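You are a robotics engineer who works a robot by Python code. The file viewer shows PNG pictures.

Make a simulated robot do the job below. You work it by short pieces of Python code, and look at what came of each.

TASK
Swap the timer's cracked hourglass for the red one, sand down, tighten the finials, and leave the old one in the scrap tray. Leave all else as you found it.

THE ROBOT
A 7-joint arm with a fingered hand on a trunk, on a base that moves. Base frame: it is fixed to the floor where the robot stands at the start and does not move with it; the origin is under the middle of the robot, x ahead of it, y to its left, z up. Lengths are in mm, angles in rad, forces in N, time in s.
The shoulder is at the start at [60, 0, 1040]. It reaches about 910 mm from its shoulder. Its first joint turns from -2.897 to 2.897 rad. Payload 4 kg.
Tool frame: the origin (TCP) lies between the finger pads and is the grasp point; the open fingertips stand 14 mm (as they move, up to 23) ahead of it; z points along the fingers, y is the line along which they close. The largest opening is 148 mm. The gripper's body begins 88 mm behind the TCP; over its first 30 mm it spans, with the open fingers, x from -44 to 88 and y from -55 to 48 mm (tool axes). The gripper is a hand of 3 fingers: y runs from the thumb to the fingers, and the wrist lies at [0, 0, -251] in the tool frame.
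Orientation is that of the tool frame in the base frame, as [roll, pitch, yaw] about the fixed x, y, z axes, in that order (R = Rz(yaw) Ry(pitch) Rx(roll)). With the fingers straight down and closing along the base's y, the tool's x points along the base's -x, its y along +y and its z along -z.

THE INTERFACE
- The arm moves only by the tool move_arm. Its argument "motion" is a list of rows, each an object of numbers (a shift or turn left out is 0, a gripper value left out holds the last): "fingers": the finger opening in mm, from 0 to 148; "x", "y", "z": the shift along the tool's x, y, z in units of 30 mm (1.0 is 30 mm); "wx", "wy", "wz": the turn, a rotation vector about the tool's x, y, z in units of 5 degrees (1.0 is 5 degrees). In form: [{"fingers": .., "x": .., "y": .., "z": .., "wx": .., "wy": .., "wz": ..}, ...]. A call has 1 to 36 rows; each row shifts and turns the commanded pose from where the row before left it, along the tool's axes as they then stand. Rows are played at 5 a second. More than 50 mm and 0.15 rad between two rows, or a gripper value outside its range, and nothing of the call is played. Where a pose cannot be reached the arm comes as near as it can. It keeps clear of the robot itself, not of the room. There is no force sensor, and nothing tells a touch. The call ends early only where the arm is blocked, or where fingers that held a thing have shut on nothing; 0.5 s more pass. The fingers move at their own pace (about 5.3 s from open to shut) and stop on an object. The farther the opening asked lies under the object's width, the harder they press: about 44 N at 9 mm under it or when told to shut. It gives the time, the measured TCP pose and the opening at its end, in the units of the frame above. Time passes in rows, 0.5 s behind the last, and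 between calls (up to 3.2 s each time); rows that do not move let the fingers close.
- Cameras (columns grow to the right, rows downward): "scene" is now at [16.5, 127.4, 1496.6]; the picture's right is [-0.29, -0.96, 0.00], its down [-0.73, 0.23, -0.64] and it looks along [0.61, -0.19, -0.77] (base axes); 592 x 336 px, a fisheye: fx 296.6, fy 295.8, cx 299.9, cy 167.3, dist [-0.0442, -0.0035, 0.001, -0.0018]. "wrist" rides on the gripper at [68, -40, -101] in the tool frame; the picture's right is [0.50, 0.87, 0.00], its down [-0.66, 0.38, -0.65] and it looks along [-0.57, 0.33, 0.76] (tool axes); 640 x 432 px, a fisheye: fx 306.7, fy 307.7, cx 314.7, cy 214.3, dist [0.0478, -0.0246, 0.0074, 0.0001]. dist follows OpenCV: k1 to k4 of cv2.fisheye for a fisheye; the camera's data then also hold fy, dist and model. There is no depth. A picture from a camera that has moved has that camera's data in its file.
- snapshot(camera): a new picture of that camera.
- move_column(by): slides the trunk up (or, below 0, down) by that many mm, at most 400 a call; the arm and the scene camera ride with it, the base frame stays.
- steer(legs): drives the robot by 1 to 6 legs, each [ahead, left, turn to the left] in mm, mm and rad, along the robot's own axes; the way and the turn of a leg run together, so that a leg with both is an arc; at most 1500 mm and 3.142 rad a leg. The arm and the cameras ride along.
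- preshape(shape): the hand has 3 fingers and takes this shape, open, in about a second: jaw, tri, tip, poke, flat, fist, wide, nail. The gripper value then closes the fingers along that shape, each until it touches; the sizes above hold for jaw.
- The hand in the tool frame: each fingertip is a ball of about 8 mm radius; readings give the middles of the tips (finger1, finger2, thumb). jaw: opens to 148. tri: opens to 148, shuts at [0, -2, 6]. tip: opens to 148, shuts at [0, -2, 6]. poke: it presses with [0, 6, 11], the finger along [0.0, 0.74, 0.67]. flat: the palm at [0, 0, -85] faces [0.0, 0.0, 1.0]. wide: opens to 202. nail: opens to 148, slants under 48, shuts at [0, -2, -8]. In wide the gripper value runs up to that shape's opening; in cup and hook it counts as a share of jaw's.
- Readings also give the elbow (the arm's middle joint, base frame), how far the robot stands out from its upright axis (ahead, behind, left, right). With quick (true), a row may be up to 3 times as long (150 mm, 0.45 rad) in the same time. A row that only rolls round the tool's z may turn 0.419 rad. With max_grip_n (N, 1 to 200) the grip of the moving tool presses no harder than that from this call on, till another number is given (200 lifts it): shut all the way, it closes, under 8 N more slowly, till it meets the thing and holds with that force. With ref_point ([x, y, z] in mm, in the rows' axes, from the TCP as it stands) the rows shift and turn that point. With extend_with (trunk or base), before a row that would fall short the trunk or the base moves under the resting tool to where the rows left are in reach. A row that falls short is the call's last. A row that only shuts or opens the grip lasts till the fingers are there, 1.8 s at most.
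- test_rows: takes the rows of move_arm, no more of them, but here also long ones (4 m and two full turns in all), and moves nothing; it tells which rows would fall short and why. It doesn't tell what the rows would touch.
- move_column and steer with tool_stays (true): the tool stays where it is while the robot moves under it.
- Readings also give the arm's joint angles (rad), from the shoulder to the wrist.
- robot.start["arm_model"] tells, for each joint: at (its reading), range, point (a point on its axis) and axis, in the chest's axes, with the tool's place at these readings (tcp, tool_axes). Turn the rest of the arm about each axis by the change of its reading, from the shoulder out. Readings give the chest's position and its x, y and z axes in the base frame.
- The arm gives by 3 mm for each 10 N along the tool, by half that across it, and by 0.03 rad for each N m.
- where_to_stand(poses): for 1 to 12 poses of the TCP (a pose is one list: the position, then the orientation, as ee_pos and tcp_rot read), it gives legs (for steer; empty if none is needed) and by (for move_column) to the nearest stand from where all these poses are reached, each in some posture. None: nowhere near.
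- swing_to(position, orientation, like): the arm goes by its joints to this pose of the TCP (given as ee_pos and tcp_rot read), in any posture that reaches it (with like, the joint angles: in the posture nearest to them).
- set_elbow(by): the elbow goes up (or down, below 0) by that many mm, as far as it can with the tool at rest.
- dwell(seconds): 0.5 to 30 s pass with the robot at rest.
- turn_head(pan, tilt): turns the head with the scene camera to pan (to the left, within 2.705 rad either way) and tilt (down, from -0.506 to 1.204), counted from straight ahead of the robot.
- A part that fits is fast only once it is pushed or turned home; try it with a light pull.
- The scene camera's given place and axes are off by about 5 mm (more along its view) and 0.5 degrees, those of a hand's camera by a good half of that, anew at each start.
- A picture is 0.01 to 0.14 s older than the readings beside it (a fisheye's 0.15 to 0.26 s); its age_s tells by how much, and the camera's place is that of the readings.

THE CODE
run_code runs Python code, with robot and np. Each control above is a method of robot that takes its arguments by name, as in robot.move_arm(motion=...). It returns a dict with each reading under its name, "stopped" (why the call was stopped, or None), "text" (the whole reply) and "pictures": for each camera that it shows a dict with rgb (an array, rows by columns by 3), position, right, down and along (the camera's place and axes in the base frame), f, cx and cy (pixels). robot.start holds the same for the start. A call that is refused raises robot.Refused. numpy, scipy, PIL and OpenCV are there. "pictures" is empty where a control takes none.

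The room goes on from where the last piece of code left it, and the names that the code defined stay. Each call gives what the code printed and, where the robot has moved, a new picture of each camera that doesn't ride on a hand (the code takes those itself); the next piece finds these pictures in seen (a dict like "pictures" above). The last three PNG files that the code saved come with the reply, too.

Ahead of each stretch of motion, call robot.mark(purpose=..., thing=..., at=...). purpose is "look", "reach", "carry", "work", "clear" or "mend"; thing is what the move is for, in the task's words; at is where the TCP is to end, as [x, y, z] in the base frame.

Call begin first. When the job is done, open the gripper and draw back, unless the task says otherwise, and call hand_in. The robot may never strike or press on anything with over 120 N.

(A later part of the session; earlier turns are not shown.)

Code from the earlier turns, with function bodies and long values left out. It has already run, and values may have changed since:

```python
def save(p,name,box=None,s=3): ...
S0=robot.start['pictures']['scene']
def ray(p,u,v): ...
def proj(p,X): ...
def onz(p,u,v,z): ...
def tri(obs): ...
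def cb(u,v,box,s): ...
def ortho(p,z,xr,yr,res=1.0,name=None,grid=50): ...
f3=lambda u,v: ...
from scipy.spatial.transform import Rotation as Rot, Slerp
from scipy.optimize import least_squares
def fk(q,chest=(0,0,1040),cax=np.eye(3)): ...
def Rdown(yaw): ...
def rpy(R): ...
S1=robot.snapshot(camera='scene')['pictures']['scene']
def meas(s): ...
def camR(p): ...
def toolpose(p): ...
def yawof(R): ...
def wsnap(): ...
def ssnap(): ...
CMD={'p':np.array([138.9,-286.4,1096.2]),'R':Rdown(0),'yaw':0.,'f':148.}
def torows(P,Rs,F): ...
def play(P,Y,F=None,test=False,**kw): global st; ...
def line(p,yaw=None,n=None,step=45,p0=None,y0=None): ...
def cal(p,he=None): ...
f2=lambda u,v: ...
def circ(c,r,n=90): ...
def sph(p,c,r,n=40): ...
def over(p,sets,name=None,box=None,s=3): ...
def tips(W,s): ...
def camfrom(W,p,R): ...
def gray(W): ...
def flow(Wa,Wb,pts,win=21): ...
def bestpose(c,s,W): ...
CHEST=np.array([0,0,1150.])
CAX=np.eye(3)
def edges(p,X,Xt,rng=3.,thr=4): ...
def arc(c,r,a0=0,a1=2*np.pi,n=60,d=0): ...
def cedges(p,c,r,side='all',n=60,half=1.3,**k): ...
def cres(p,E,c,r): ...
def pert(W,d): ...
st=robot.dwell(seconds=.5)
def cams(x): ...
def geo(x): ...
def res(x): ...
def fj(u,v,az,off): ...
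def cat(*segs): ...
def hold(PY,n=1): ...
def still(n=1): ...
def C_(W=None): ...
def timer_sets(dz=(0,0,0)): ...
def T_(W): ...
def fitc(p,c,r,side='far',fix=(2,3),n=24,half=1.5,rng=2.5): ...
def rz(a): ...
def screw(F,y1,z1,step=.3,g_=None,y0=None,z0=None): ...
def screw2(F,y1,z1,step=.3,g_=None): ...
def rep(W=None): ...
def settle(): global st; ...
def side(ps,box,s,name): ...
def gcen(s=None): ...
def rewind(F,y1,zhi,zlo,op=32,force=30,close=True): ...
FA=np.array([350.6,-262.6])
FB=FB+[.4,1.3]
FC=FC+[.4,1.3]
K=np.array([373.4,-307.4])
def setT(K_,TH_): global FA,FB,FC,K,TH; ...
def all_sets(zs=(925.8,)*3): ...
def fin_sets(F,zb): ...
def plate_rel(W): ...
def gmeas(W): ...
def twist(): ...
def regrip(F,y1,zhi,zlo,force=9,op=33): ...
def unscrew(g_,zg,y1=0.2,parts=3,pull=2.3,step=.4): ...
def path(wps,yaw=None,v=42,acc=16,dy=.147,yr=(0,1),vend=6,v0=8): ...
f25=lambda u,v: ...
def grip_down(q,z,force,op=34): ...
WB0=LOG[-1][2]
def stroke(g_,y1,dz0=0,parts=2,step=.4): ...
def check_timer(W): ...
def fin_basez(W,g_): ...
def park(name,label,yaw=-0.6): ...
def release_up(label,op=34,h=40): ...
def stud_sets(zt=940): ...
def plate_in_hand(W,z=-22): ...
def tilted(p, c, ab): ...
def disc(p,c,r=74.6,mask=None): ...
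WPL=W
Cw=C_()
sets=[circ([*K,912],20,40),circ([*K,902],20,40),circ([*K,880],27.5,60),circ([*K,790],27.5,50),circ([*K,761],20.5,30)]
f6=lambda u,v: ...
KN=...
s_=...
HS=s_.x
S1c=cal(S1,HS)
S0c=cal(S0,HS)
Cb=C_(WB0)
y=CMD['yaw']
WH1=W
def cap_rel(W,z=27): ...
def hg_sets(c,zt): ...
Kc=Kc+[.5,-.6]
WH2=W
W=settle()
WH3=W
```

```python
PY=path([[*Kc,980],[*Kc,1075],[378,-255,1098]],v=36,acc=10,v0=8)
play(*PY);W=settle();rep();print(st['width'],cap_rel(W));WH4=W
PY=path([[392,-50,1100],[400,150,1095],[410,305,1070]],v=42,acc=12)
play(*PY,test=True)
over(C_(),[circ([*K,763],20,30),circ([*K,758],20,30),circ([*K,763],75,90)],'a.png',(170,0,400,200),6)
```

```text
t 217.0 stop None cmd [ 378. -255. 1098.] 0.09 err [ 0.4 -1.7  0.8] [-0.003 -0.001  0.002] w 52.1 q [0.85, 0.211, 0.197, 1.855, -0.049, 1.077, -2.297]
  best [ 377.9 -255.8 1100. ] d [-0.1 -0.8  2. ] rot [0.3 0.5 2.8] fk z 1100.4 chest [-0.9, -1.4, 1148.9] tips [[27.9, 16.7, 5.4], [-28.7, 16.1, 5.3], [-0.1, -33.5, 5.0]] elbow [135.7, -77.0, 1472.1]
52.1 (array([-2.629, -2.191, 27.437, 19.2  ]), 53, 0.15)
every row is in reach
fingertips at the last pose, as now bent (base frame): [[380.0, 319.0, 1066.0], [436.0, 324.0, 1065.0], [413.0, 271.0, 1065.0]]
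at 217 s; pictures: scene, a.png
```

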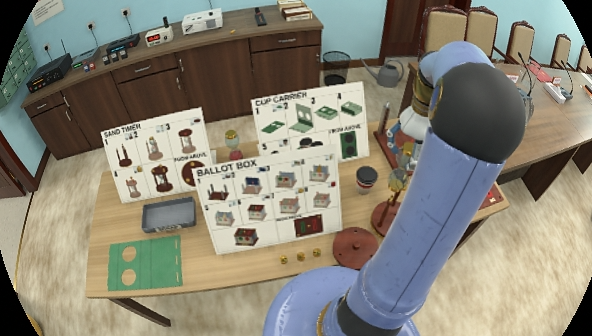

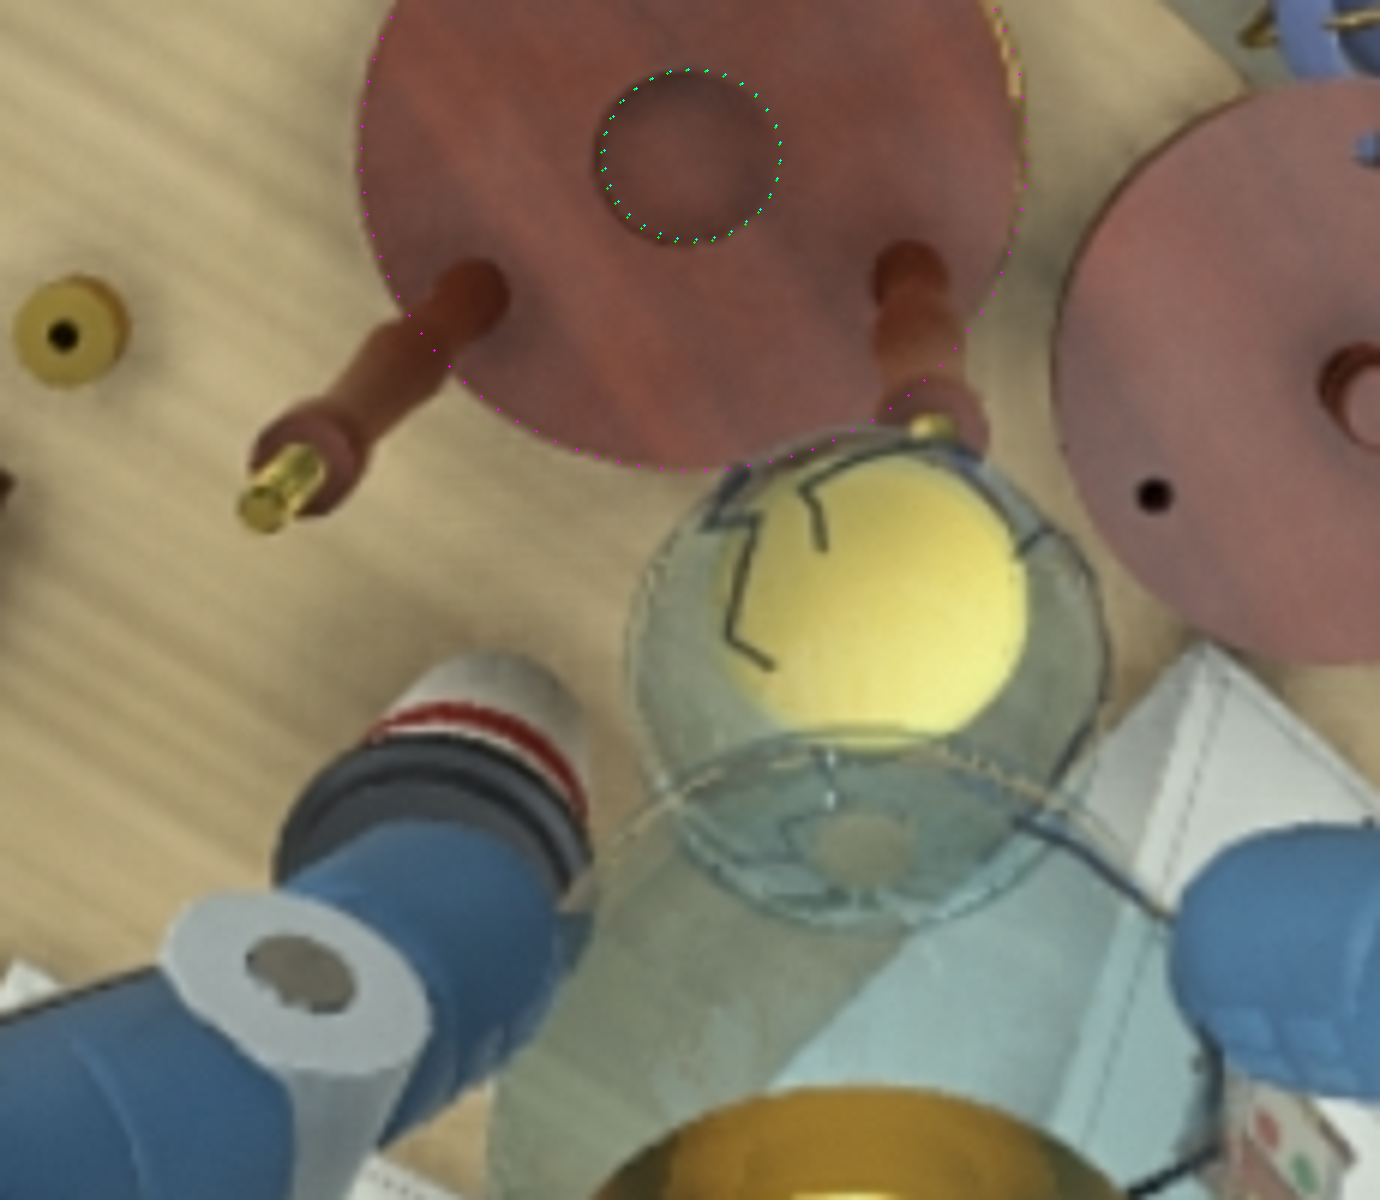

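```python
play(*PY);rep()
def drive(dx):
    global st,CHEST,CAX
    p0=CAX@(CMD['p']-CHEST);R0=CAX@CMD['R']
    st=robot.steer(legs=[[dx,0,0]]);print(st['text'])
    CHEST=np.array([*st['chest position'][:2],1150.]);h=np.arctan2(st['chest axes'][0][1],st['chest axes'][0][0]);h0=np.arctan2(CAX[0][1],CAX[0][0])
    CAX=Rot.from_euler('z',h).as_matrix().T
    CMD.update(p=CAX.T@p0+CHEST,R=CAX.T@R0,yaw=CMD['yaw']+h-h0)
    W=settle();rep();return W
if not st['stopped']:
    W=drive(140);print(cap_rel(W));WH5=W
    save(W,'a.png',s=2.5);S6=ssnap();save(S6,'b.png',(60,80,360,300),5)
```

```text
t 221.3 stop None cmd [ 410.  305. 1070.] 0.09 err [ 0.  -0.1 -1.8] [-0.004  0.003  0.002] w 52.5 q [-0.216, 0.471, 0.663, 1.682, -0.319, 1.1, -0.688]
  best [ 409.9  304.8 1069.7] d [-0.1 -0.2 -0.3] rot [-1.4  1.4  0.9] fk z 1070.4 chest [-0.9, -1.2, 1148.9] tips [[27.9, 16.7, 5.4], [-28.7, 16.1, 5.3], [-0.6, -34.3, 6.6]] elbow [230.0, 60.6, 1434.1]
clock: 222.9
ee_pos: [548.0, 306.2, 1069.4]
tcp_rot: [3.14, 0.0, -3.048]
width: 52.5
shape: jaw
fingertips: [[27.9, 16.7, 5.4], [-28.7, 16.1, 5.3], [0.6, -34.3, 4.7]]
joint angles: [-0.216, 0.471, 0.665, 1.682, -0.318, 1.098, -0.689]
elbow: [369.1, 60.9, 1434.6]
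trunk travel left (down, up): [-585.0, 5.0]
robot x, y, heading: [142.2, -0.1, 0.002]
stands out: [472.0, 293.0, 359.0, 261.0]
chest position: [138.8, -0.1, 1149.6]
chest axes: [[1.0, -0.0007, 0.0004], [0.0007, 1.0, -0.0002], [-0.0004, 0.0002, 1.0]]
head pan, tilt: [-0.298, 0.873]
  best [ 548.9  305.4 1070.2] d [-0.1  0.8  0.2] rot [1.8 0.9 2.2] fk z 1070.6 chest [138.3, 0.6, 1148.9] tips [[27.9, 16.7, 5.4], [-28.7, 16.1, 5.3], [0.6, -34.3, 4.7]] elbow [369.1, 60.9, 1434.6]
(array([-1.566, -2.105, 26.504, 19.2  ]), 49, 0.31)
at 223 s; pictures: scene, a.png, b.png
```

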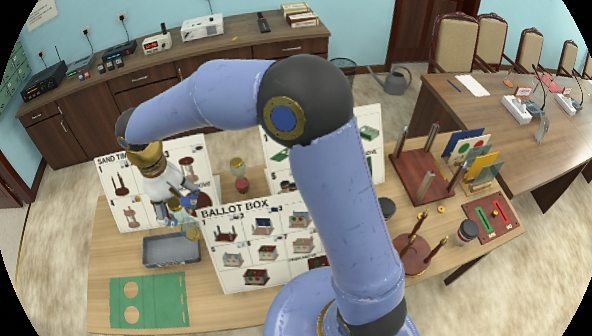

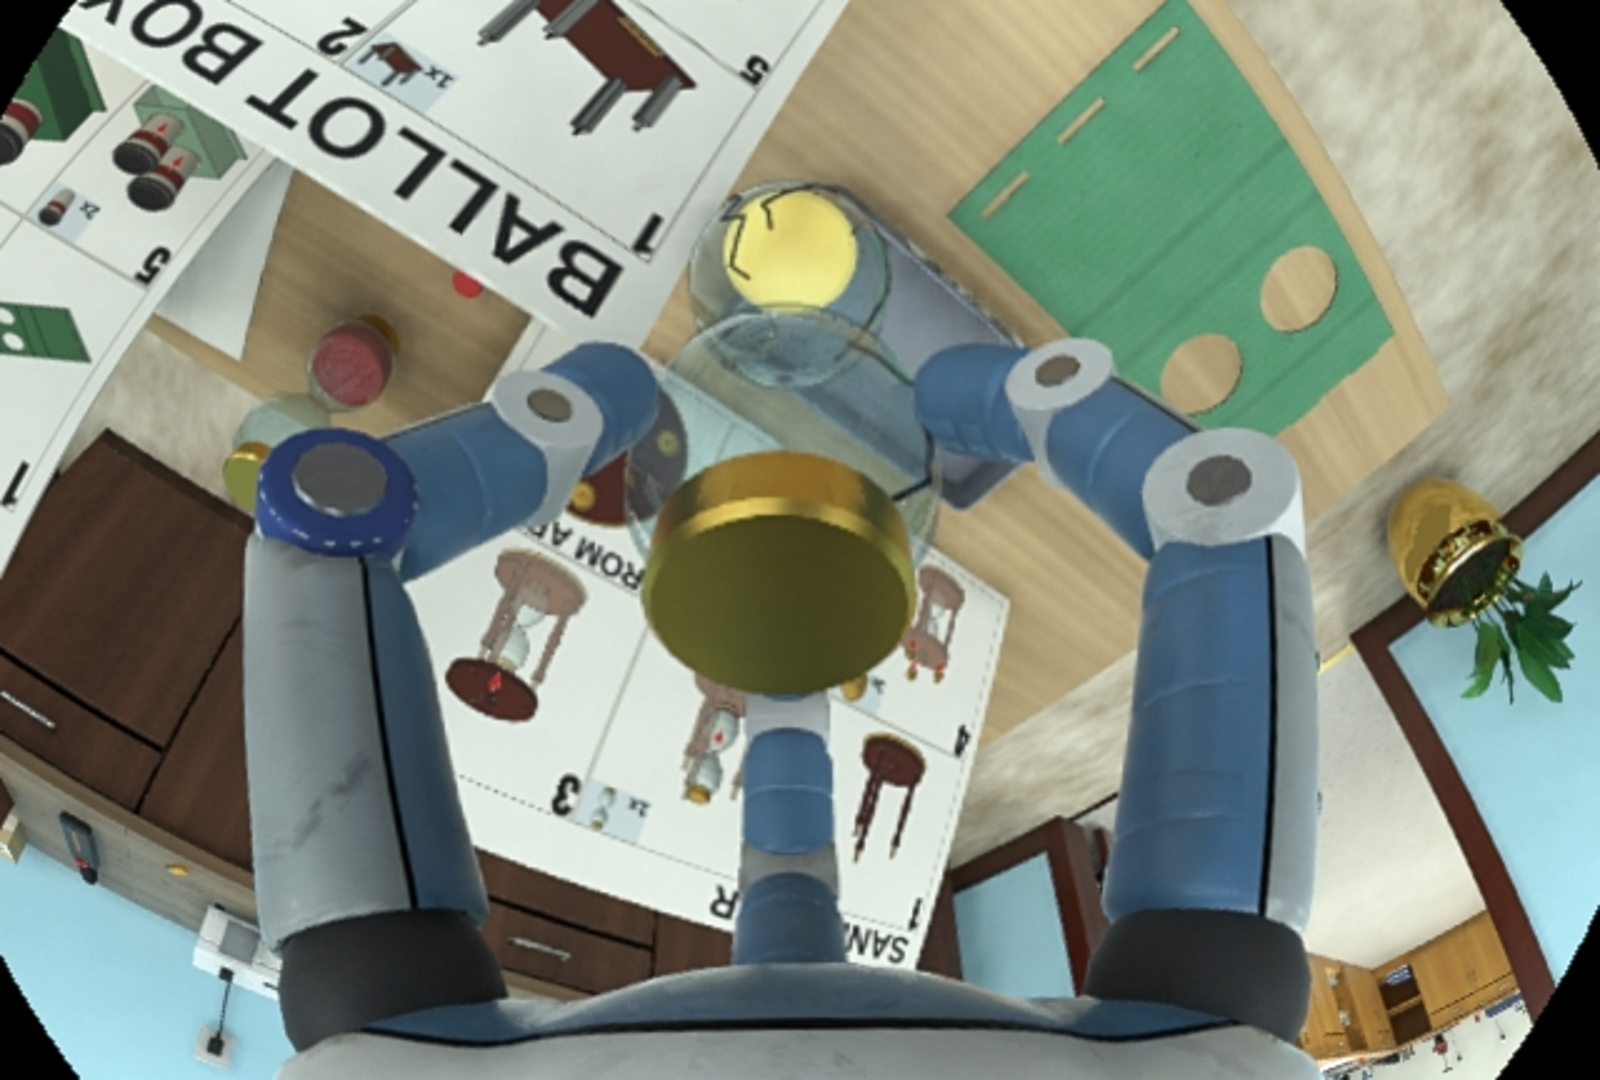

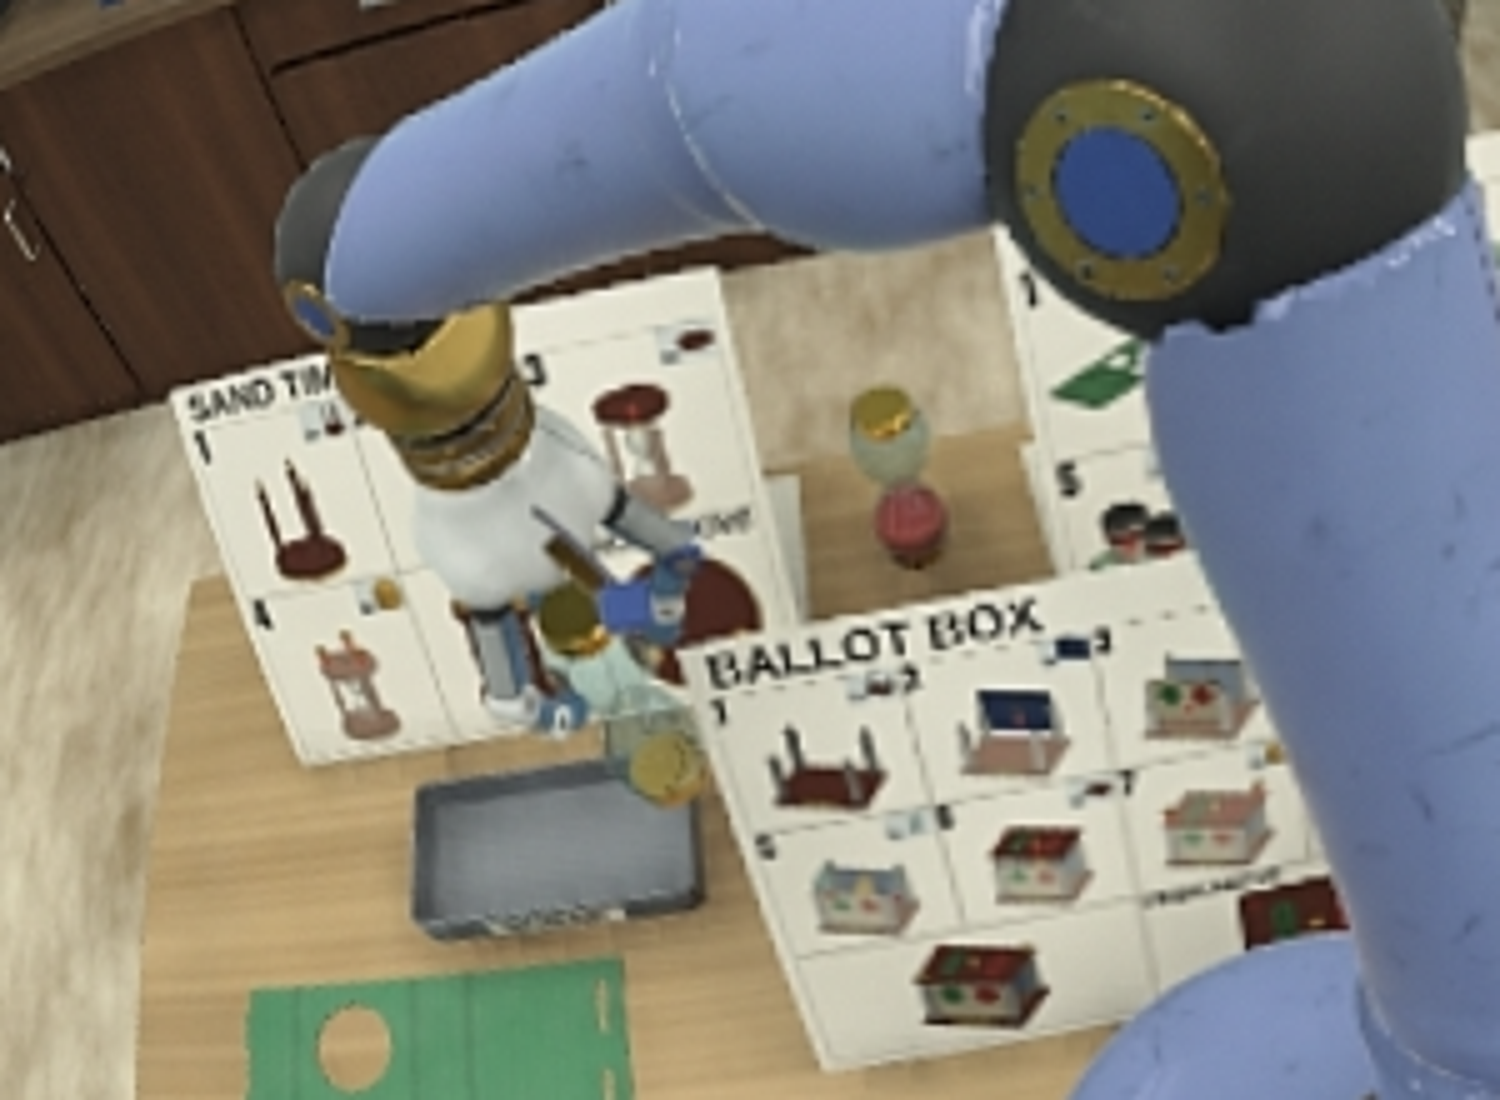

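```python
Cw=C_();S6c=cal(S6,HS);f5=lambda u,v:cb(u,v,(60,80),5)
print(S6['position'],S1['position'],S6['along'],S1['along'])
print('TL',tri([(S6c,*f5(679,648)),(S1c,*f3(576,505)),(S0c,*f3(542,424))]),tri([(S6c,*f5(679,648)),(Cw,*f25(625,360))]))
print('BL',onz(S6c,*f5(828,1070),743),onz(S1c,*f3(651,763),743))
print('green corner',onz(S6c,*f5(622,957),742),onz(S1c,*f3(541,705),742),onz(Cw,*f25(947,215),742))
print('grid corner',tri([(S1c,*f3(589,537)),(S0c,*f3(556,459)),(Cw,*f25(659,262))]))
print('red cap',tri([(S6c,*f5(879,406)),(S1c,*cb(635,386,(160,90),9)),(S0c,*cb(1162,317,(80,70),8)),(Cw,*f25(251,486))]))
print('tray rim',[onz(S6c,*f5(*q),778).round() for q in [(416,786),(700,893),(411,922)]],tri([(S6c,*f5(416,786)),(Cw,*f25(958,509))]))
print('red thing',onz(Cw,*f25(467,283),752))
print('cup card back',onz(Cw,*f25(241,358),743),'sand TR',tri([(S6c,*f5(716,267)),(S1c,*f3(604,322)),(S0c,*f3(583,246))]),'sand TL',tri([(S6c,*f5(168,388)),(Cw,*f25(912,985))]))
```

```text
[ 156.2  127.7 1605.8] [  16.5  127.4 1606.8] [ 0.614 -0.19  -0.766] [ 0.615 -0.189 -0.766]
TL (array([ 577.094,  276.654, 1009.256]), [0.4, 0.9, 0.5]) (array([ 571.244,  275.285, 1016.046]), [0.7, 0.7])
BL [430.43  286.734 743.   ] [431.881 288.79  743.   ]
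green corner [535.179 409.668 742.   ] [535.452 409.684 742.   ] [535.235 408.468 742.   ]
grid corner (array([559.982, 272.839, 981.074]), [0.4, 0.3, 0.1])
red cap (array([801.217, 151.714, 903.694]), [0.7, 1.3, 0.6, 0.8])
tray rim [array([676., 542., 778.]), array([552., 340., 778.]), array([572., 551., 778.])] (array([685.613, 550.256, 758.197]), [2.3, 2.3])
red thing [724.946 195.675 752.   ]
cup card back [871.776  57.245 743.   ] sand TR (array([ 859.345,  234.017, 1002.555]), [0.3, 0.6, 0.3]) sand TL (array([ 880.609,  648.166, 1012.697]), [0.4, 0.4])
at 223 s; pictures: none, as the robot has not moved
```

```python
TR=np.array([618.,444]);robot.mark(purpose='carry',thing='cracked hourglass',at=[*TR,878])
p=CMD['p']
PY=path([p+[-2,25,0],[575,400,1050],[612,442,990],[*TR,900]],0.09,v=36,acc=10,v0=7,vend=12)
PY=cat(PY,([[*TR,z] for z in (890,884,881,879)],[.09]*4))
play(*PY,test=True)
play(*PY);W=settle();d=rep();print(st['width'],cap_rel(W),st['trunk travel left (down, up)']);WH6=W
save(W,'a.png',s=2.5);save(ssnap(),'b.png',(100,150,260,300),7)
```

```text
every row is in reach
fingertips at the last pose, as now bent (base frame): [[588.0, 459.0, 874.0], [644.0, 464.0, 874.0], [620.0, 411.0, 874.0]]
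t 226.9 stop None cmd [618. 444. 879.] 0.09 err [-0.7  1.8 -1.7] [0.    0.002 0.003] w 52.3 q [-0.588, 1.155, 0.494, 1.026, -0.517, 1.072, -0.597]
  best [616.5 445.5 878.8] d [-1.5  1.5 -0.2] rot [-0.4  0.3  3.5] fk z 879.5 chest [138.1, 0.6, 1148.9] tips [[28.8, 15.5, 5.5], [-28.7, 16.1, 5.3], [0.3, -34.3, 5.6]] elbow [456.2, 192.2, 1257.3]
52.2 (array([-2.438, -2.301, 26.895, 19.2  ]), 49, 0.21) [-585.0, 5.0]
at 227 s; pictures: scene, a.png, b.png
```

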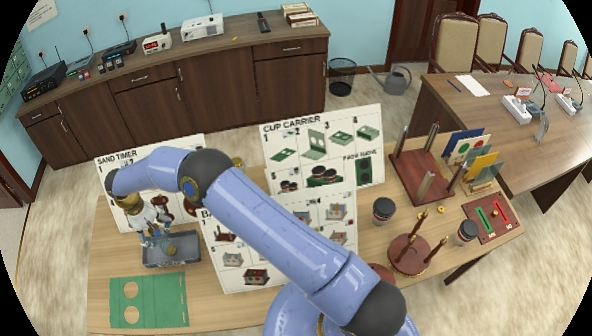

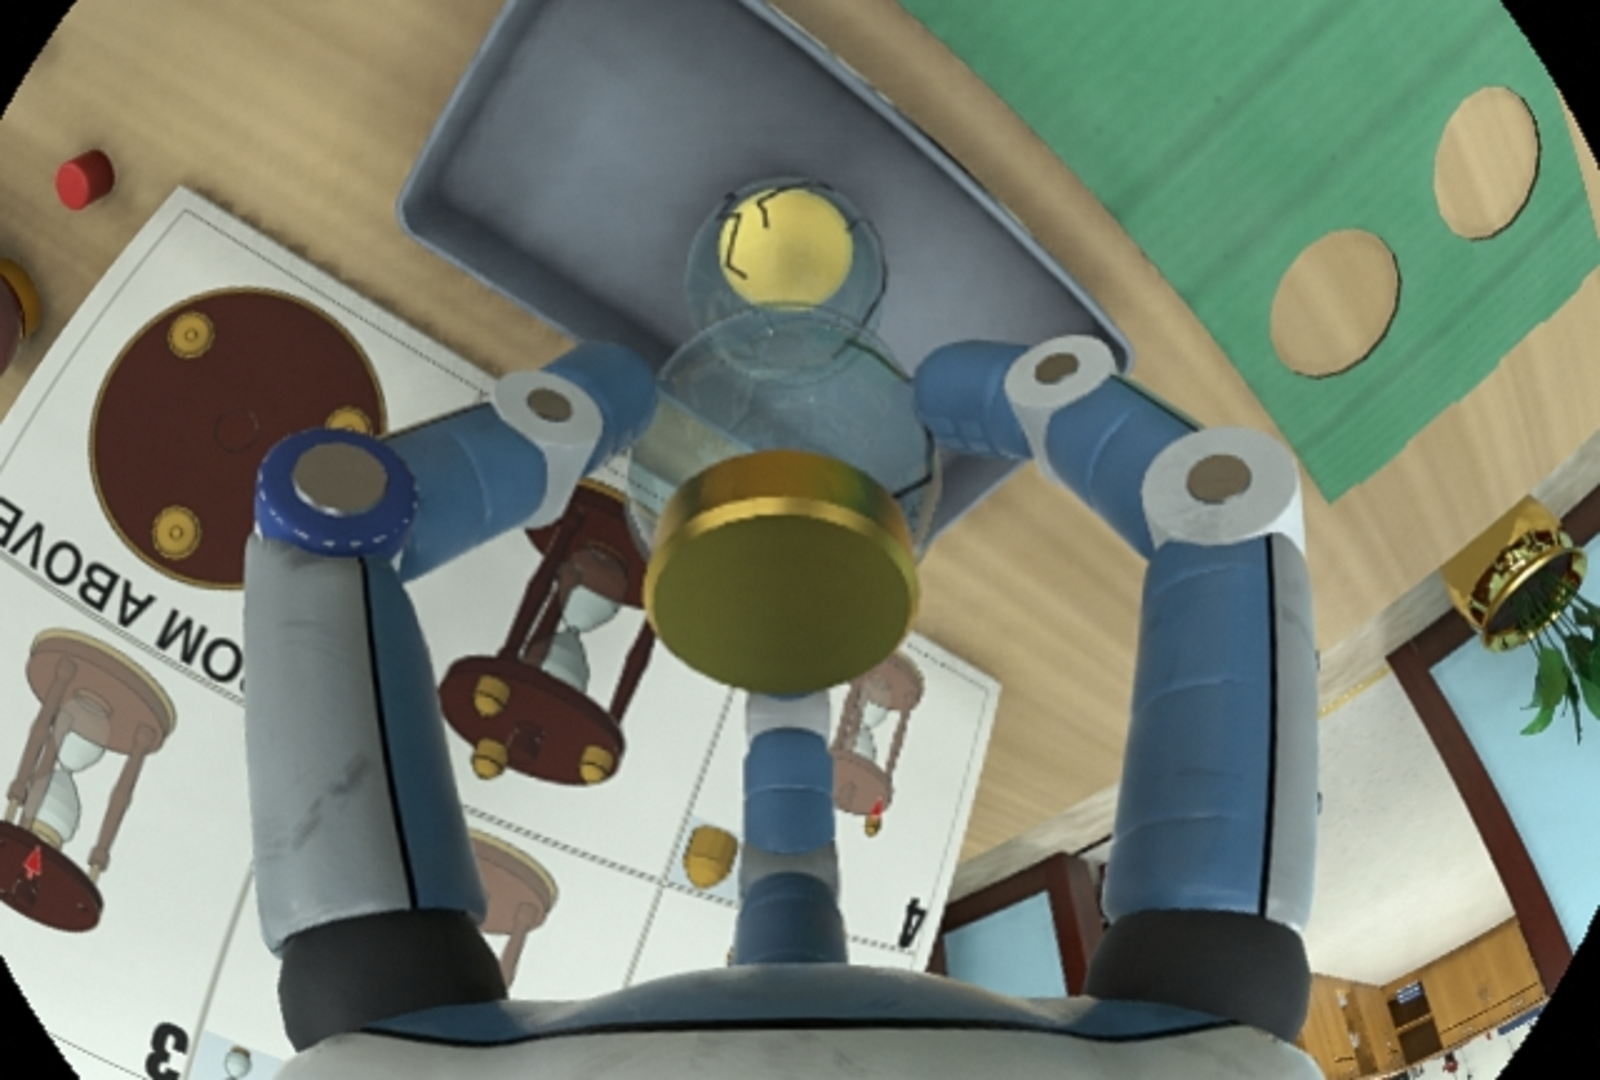

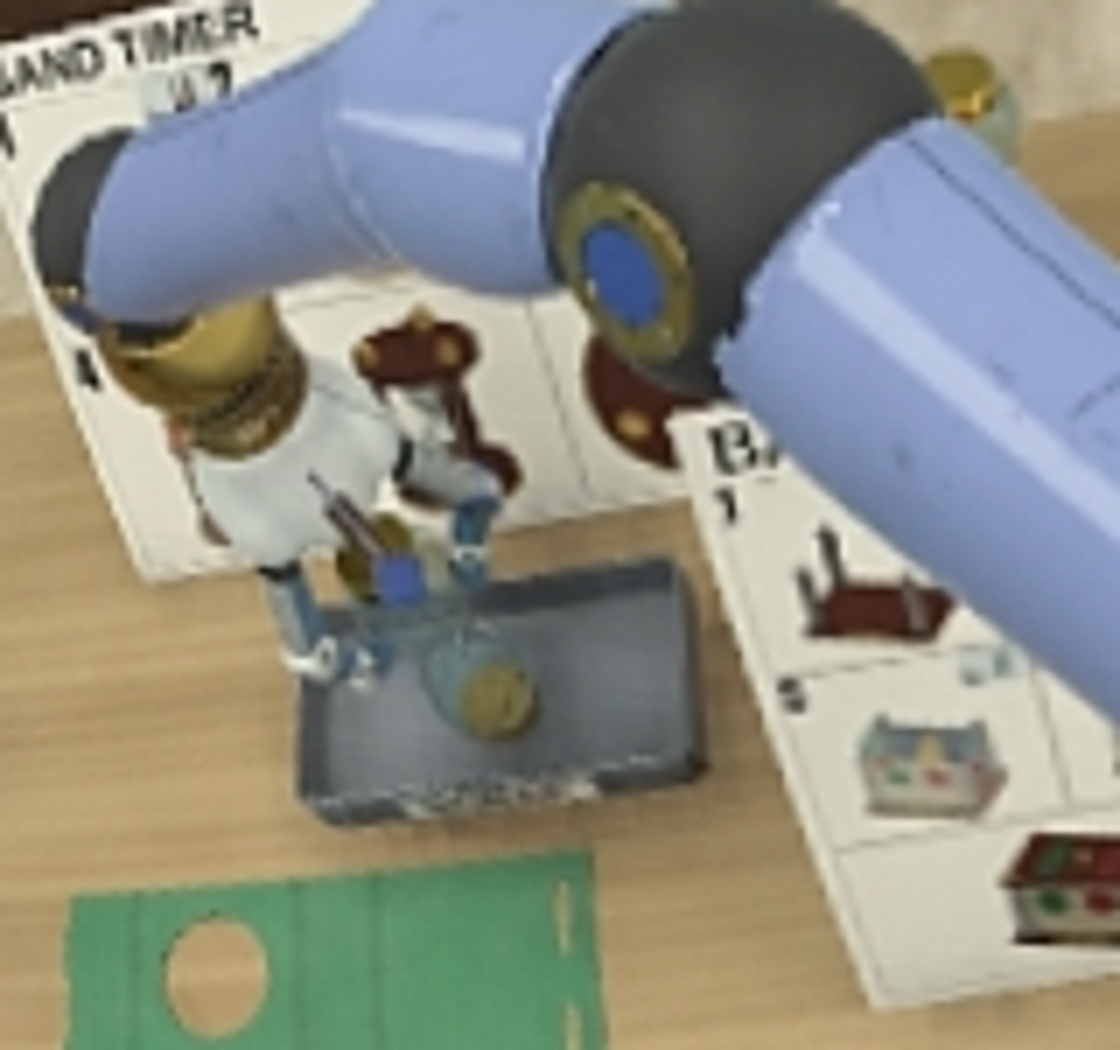

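```python
play([[*TR,877.5],[*TR,876.5]],[.09]*2);W=settle();d=rep();print(st['width'],cap_rel(W))
print(flow(WH6,W,[f25(*q) for q in [(735,250),(770,205),(780,512),(85,180),(1335,300),(400,210),(190,335)]]))
```

```text
t 227.9 stop None cmd [618.  444.  876.5] 0.09 err [ 0.5  0.7 -0.1] [-0.001  0.001  0.002] w 52.2 q [-0.588, 1.161, 0.494, 1.019, -0.517, 1.072, -0.599]
  best [618.1 445.2 877.4] d [0.1 1.2 0.9] rot [-0.6 -0.6  1. ] fk z 878.1 chest [138.0, 0.6, 1148.9] tips [[28.8, 15.5, 5.5], [-28.7, 16.1, 5.3], [0.2, -34.0, 5.2]] elbow [460.0, 191.4, 1259.4]
52.2 (array([-2.592, -2.272, 27.103, 19.2  ]), 50, 0.27)
[[-0.22  -0.05 ]
 [-0.195 -0.068]
 [ 0.516  0.221]
 [-1.053 -0.184]
 [ 1.18   0.083]
 [-0.936 -0.299]
 [-1.124  0.102]]
at 228 s; pictures: scene
```

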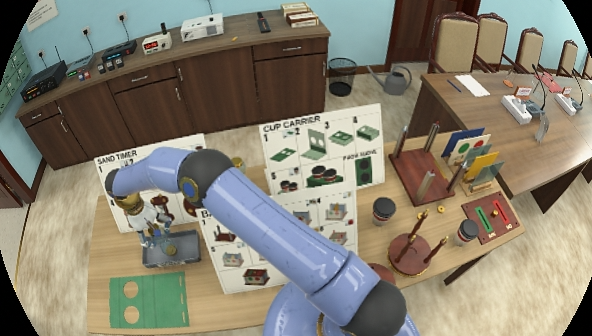

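```python
robot.mark(purpose='clear',thing='cracked hourglass',at=[*TR,945])
play([[*TR,877.2]]*3+[[*TR,z] for z in (884,900,922,942)],[.09]*7,72);WH7=wsnap()
RD=np.array([803.5,151.7]);robot.mark(purpose='reach',thing='red hourglass',at=[*RD,875])
PY=path([[640,420,975],[700,320,990],[748,200,990],[*RD,958]],-0.35)
play(*PY,test=True)
play(*PY,68);W=settle();rep();WR0=W
print(fitc(C_(W),[*RD,901],19.4,'far',fix=(3,),n=60,half=2.2,rng=6),fitc(C_(W),[*RD,900.5],19.4,'far',fix=(2,),n=60,half=2.2,rng=6))
over(C_(),hg_sets(RD,901),'a.png',s=2.5);save(WH7,'b.png',s=2)
```

```text
t 231.3 stop None cmd [618. 444. 942.] 0.09 err [-0.2  0.1 -0.6] [0.001 0.    0.003] w 71.5 q [-0.578, 1.054, 0.515, 1.019, -0.482, 1.175, -0.614]
every row is in reach
fingertips at the last pose, as now bent (base frame): [[775.0, 187.0, 951.0], [847.0, 161.0, 951.0], [789.0, 112.0, 951.0]]
t 234.1 stop None cmd [803.5 151.7 958. ] -0.35 err [ 1.3  0.3 -1.2] [0.004 0.004 0.001] w 68.0 q [-0.063, 1.077, 0.442, 0.888, -0.403, 1.246, -0.805]
  best [804.3 152.5 958. ] d [0.8 0.8 0. ] rot [4.4 1.6 2.9] fk z 958.8 chest [138.1, 0.5, 1148.7] tips [[35.9, 20.8, 6.2], [-35.7, 20.1, 6.2], [0.0, -42.2, 5.6]] elbow [508.2, 36.9, 1279.5]
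(array([805.898, 151.077, 895.468,  19.4  ]), 51, 0.23) (array([803.878, 151.23 , 900.5  ,  18.488]), 54, 0.33)
at 235 s; pictures: scene, a.png, b.png
```

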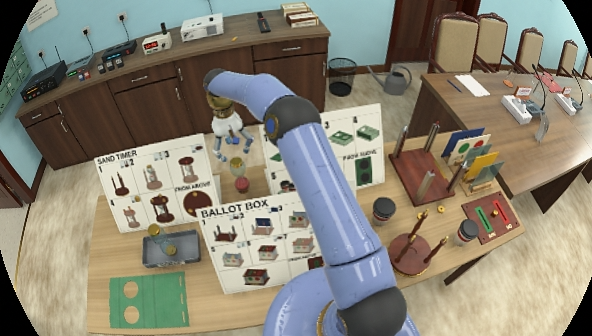

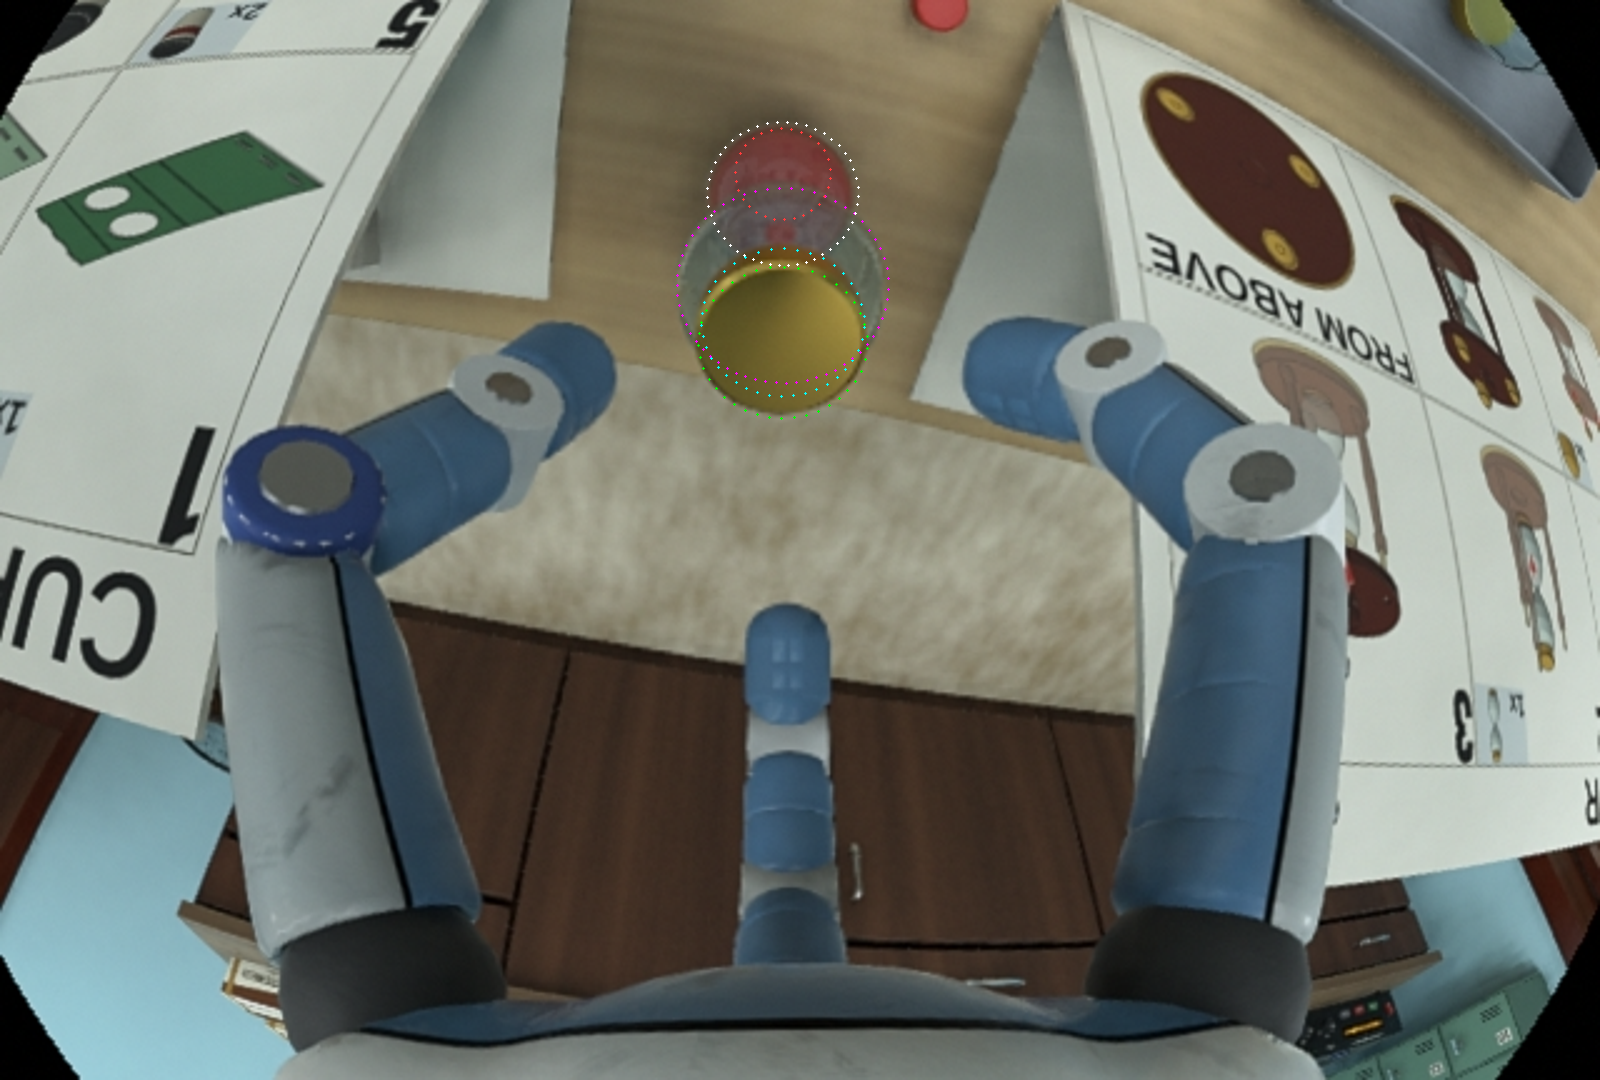

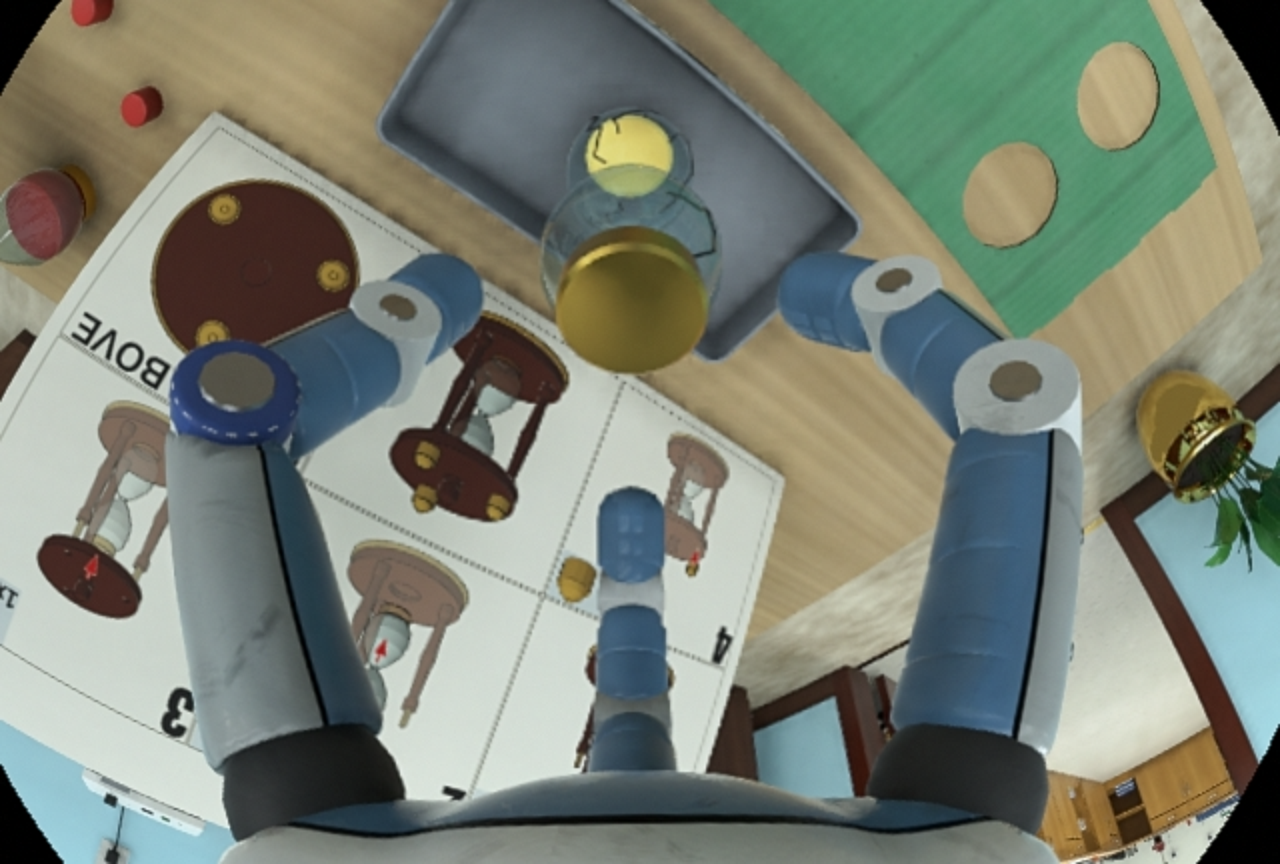

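```python
Rc=np.array([803.2,150.5]);y=CMD['yaw']
play([[*Rc,z] for z in (946,924,900,883,876,874.5)],[y]*6,68);W=settle();rep();WR1=W
print(cap_rel(W))
side([WH1,WR1],(180,0,450,340),3.2,'a.png')
```

```text
t 236.0 stop None cmd [803.2 150.5 874.5] -0.35 err [ 0.8  1.8 -1.2] [0.004 0.001 0.003] w 68.0 q [-0.072, 1.192, 0.41, 0.922, -0.422, 1.096, -0.792]
  best [803.2 152.  874.4] d [ 0.   1.5 -0.1] rot [4.2 1.2 2.8] fk z 874.8 chest [138.1, 0.5, 1148.7] tips [[35.9, 20.8, 6.2], [-35.7, 20.1, 6.2], [0.0, -42.2, 5.6]] elbow [523.7, 35.9, 1242.1]
(array([-1.073, -1.678, 25.88 , 19.2  ]), 59, 0.17)
at 237 s; pictures: scene, a.png
```

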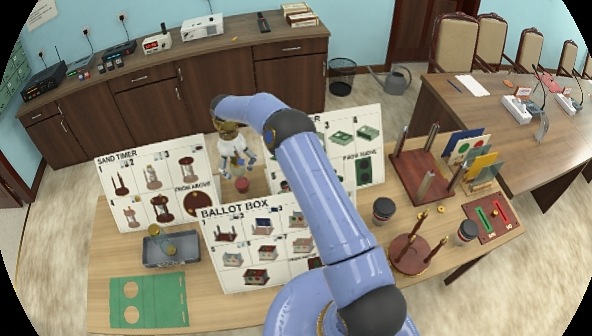

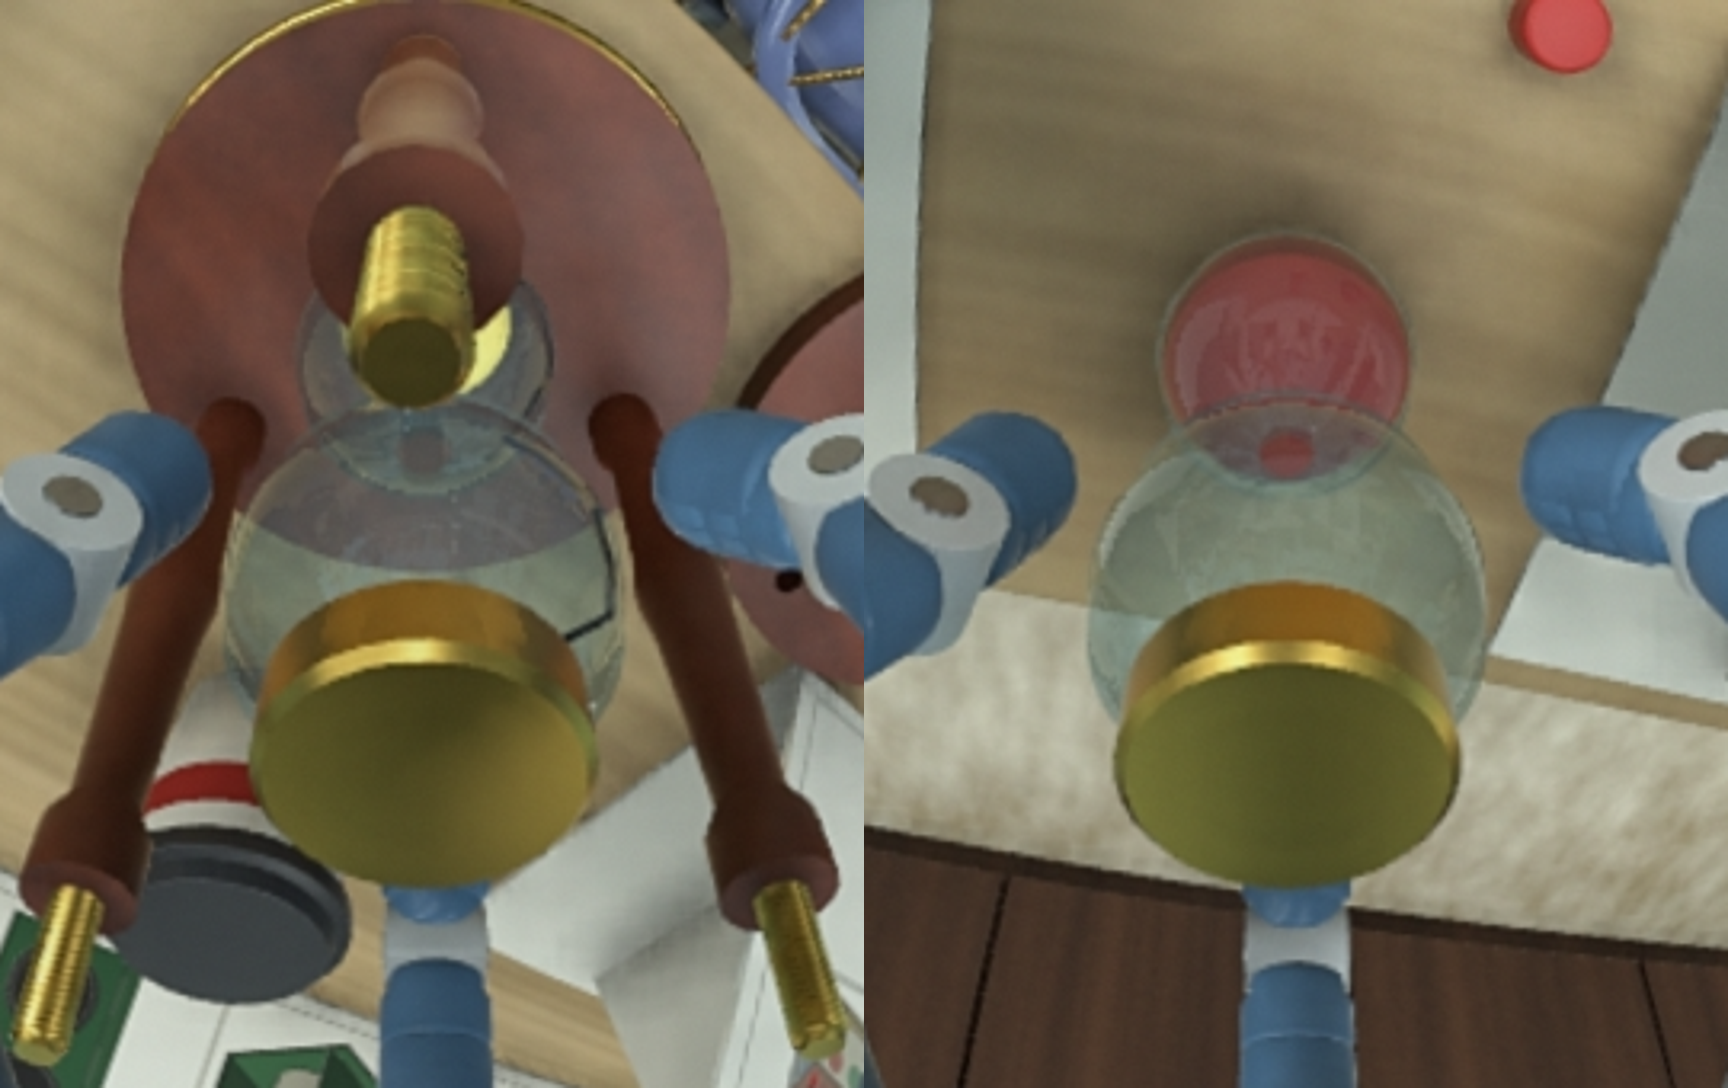

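```python
Rc=Rc+[.5,-.9]
play([[*Rc,874.2]]*3,[y]*3,0,max_grip_n=11);W=settle();rep();print(st['width'],cap_rel(W));WR2=W
def red_rel(W):
    p=dict(T_(W));im=p['rgb'].astype(float);m=np.clip((im[:,:,0]-im[:,:,1]*1.0+ (im[:,:,2]-im[:,:,1])*2)*2,0,255);p['rgb']=np.dstack([m]*3).astype(np.uint8)
    a=fitc(p,[0,0,-100],26,'near',fix=(2,),n=60,half=2.0,rng=5)
    b=fitc(T_(W),[0,0,-100],28,'near',fix=(2,3),n=60,half=1.9,rng=3)
    c=fitc(T_(W),[-1,-1,26],19.2,'far',fix=(2,),n=60,half=1.7,rng=5)
    print('  sand',a,'\n  glass',b,'\n  cap',c);return a[0],b[0],c[0]
r1=red_rel(WR1);r2=red_rel(WR2)
robot.mark(purpose='carry',thing='red hourglass',at=[*K,891])
PY=path([[*Rc,950],[778,146,1075],[705,115,1180],[600,20,1196],[535,-170,1188],[512,-308,1105]],-0.35,v=38,acc=8,v0=3,vend=5)
play(*PY,test=True);print(len(PY[0]))
if 48<st['width']<56:
    play(*PY);W=settle();rep();r3=red_rel(W);WR3=W
    save(W,'a.png',s=2.5)
```

```text
t 237.6 stop None cmd [803.7 149.6 874.2] -0.35 err [ 1.8  1.1 -1.2] [0.004 0.001 0.002] w 51.1 q [-0.07, 1.194, 0.408, 0.918, -0.424, 1.098, -0.794]
  best [804.5 150.6 874.1] d [ 0.8  1.  -0.1] rot [3.2 0.7 2.4] fk z 874.8 chest [138.1, 0.5, 1148.6] tips [[29.3, 16.2, 4.7], [-30.0, 16.3, 4.9], [-0.9, -30.7, 5.9]] elbow [524.0, 36.1, 1242.4]
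50.4 (array([-2.041,  0.978, 26.276, 19.2  ]), 55, 0.19)
  sand (array([   2.915,   -0.358, -100.   ,   25.877]), 60, 0.16) 
  glass (array([   1.446,    0.001, -100.   ,   28.   ]), 40, 0.36) 
  cap (array([-1.033, -1.683, 26.   , 19.091]), 60, 0.14)
  sand (array([   1.834,    1.069, -100.   ,   25.933]), 58, 0.21) 
  glass (array([   1.408,   -0.079, -100.   ,   28.   ]), 60, 0.39) 
  cap (array([-1.984, -1.554, 26.   , 21.67 ]), 43, 0.24)
every row is in reach
fingertips at the last pose, as now bent (base frame): [[491.0, -283.0, 1099.0], [546.0, -301.0, 1099.0], [503.0, -337.0, 1098.0]]
28
t 244.1 stop None cmd [ 512. -308. 1105.] -0.35 err [ 0.2  1.  -3.4] [0.005 0.002 0.003] w 50.5 q [0.911, 0.298, 0.166, 1.724, -0.051, 1.127, -1.957]
  best [ 512.7 -307.2 1103. ] d [ 0.7  0.8 -2. ] rot [4.2 1.2 4.2] fk z 1103.9 chest [138.1, 0.3, 1149.1] tips [[29.3, 16.2, 4.7], [-30.0, 16.3, 4.9], [0.5, -32.1, 6.2]] elbow [285.9, -101.9, 1463.0]
  sand (array([   2.197,    1.166, -100.   ,   26.325]), 50, 0.19) 
  glass (array([   0.85 ,    1.214, -100.   ,   28.   ]), 50, 0.34) 
  cap (array([-1.562,  1.014, 26.   , 19.093]), 56, 0.27)
at 245 s; pictures: scene, a.png
```

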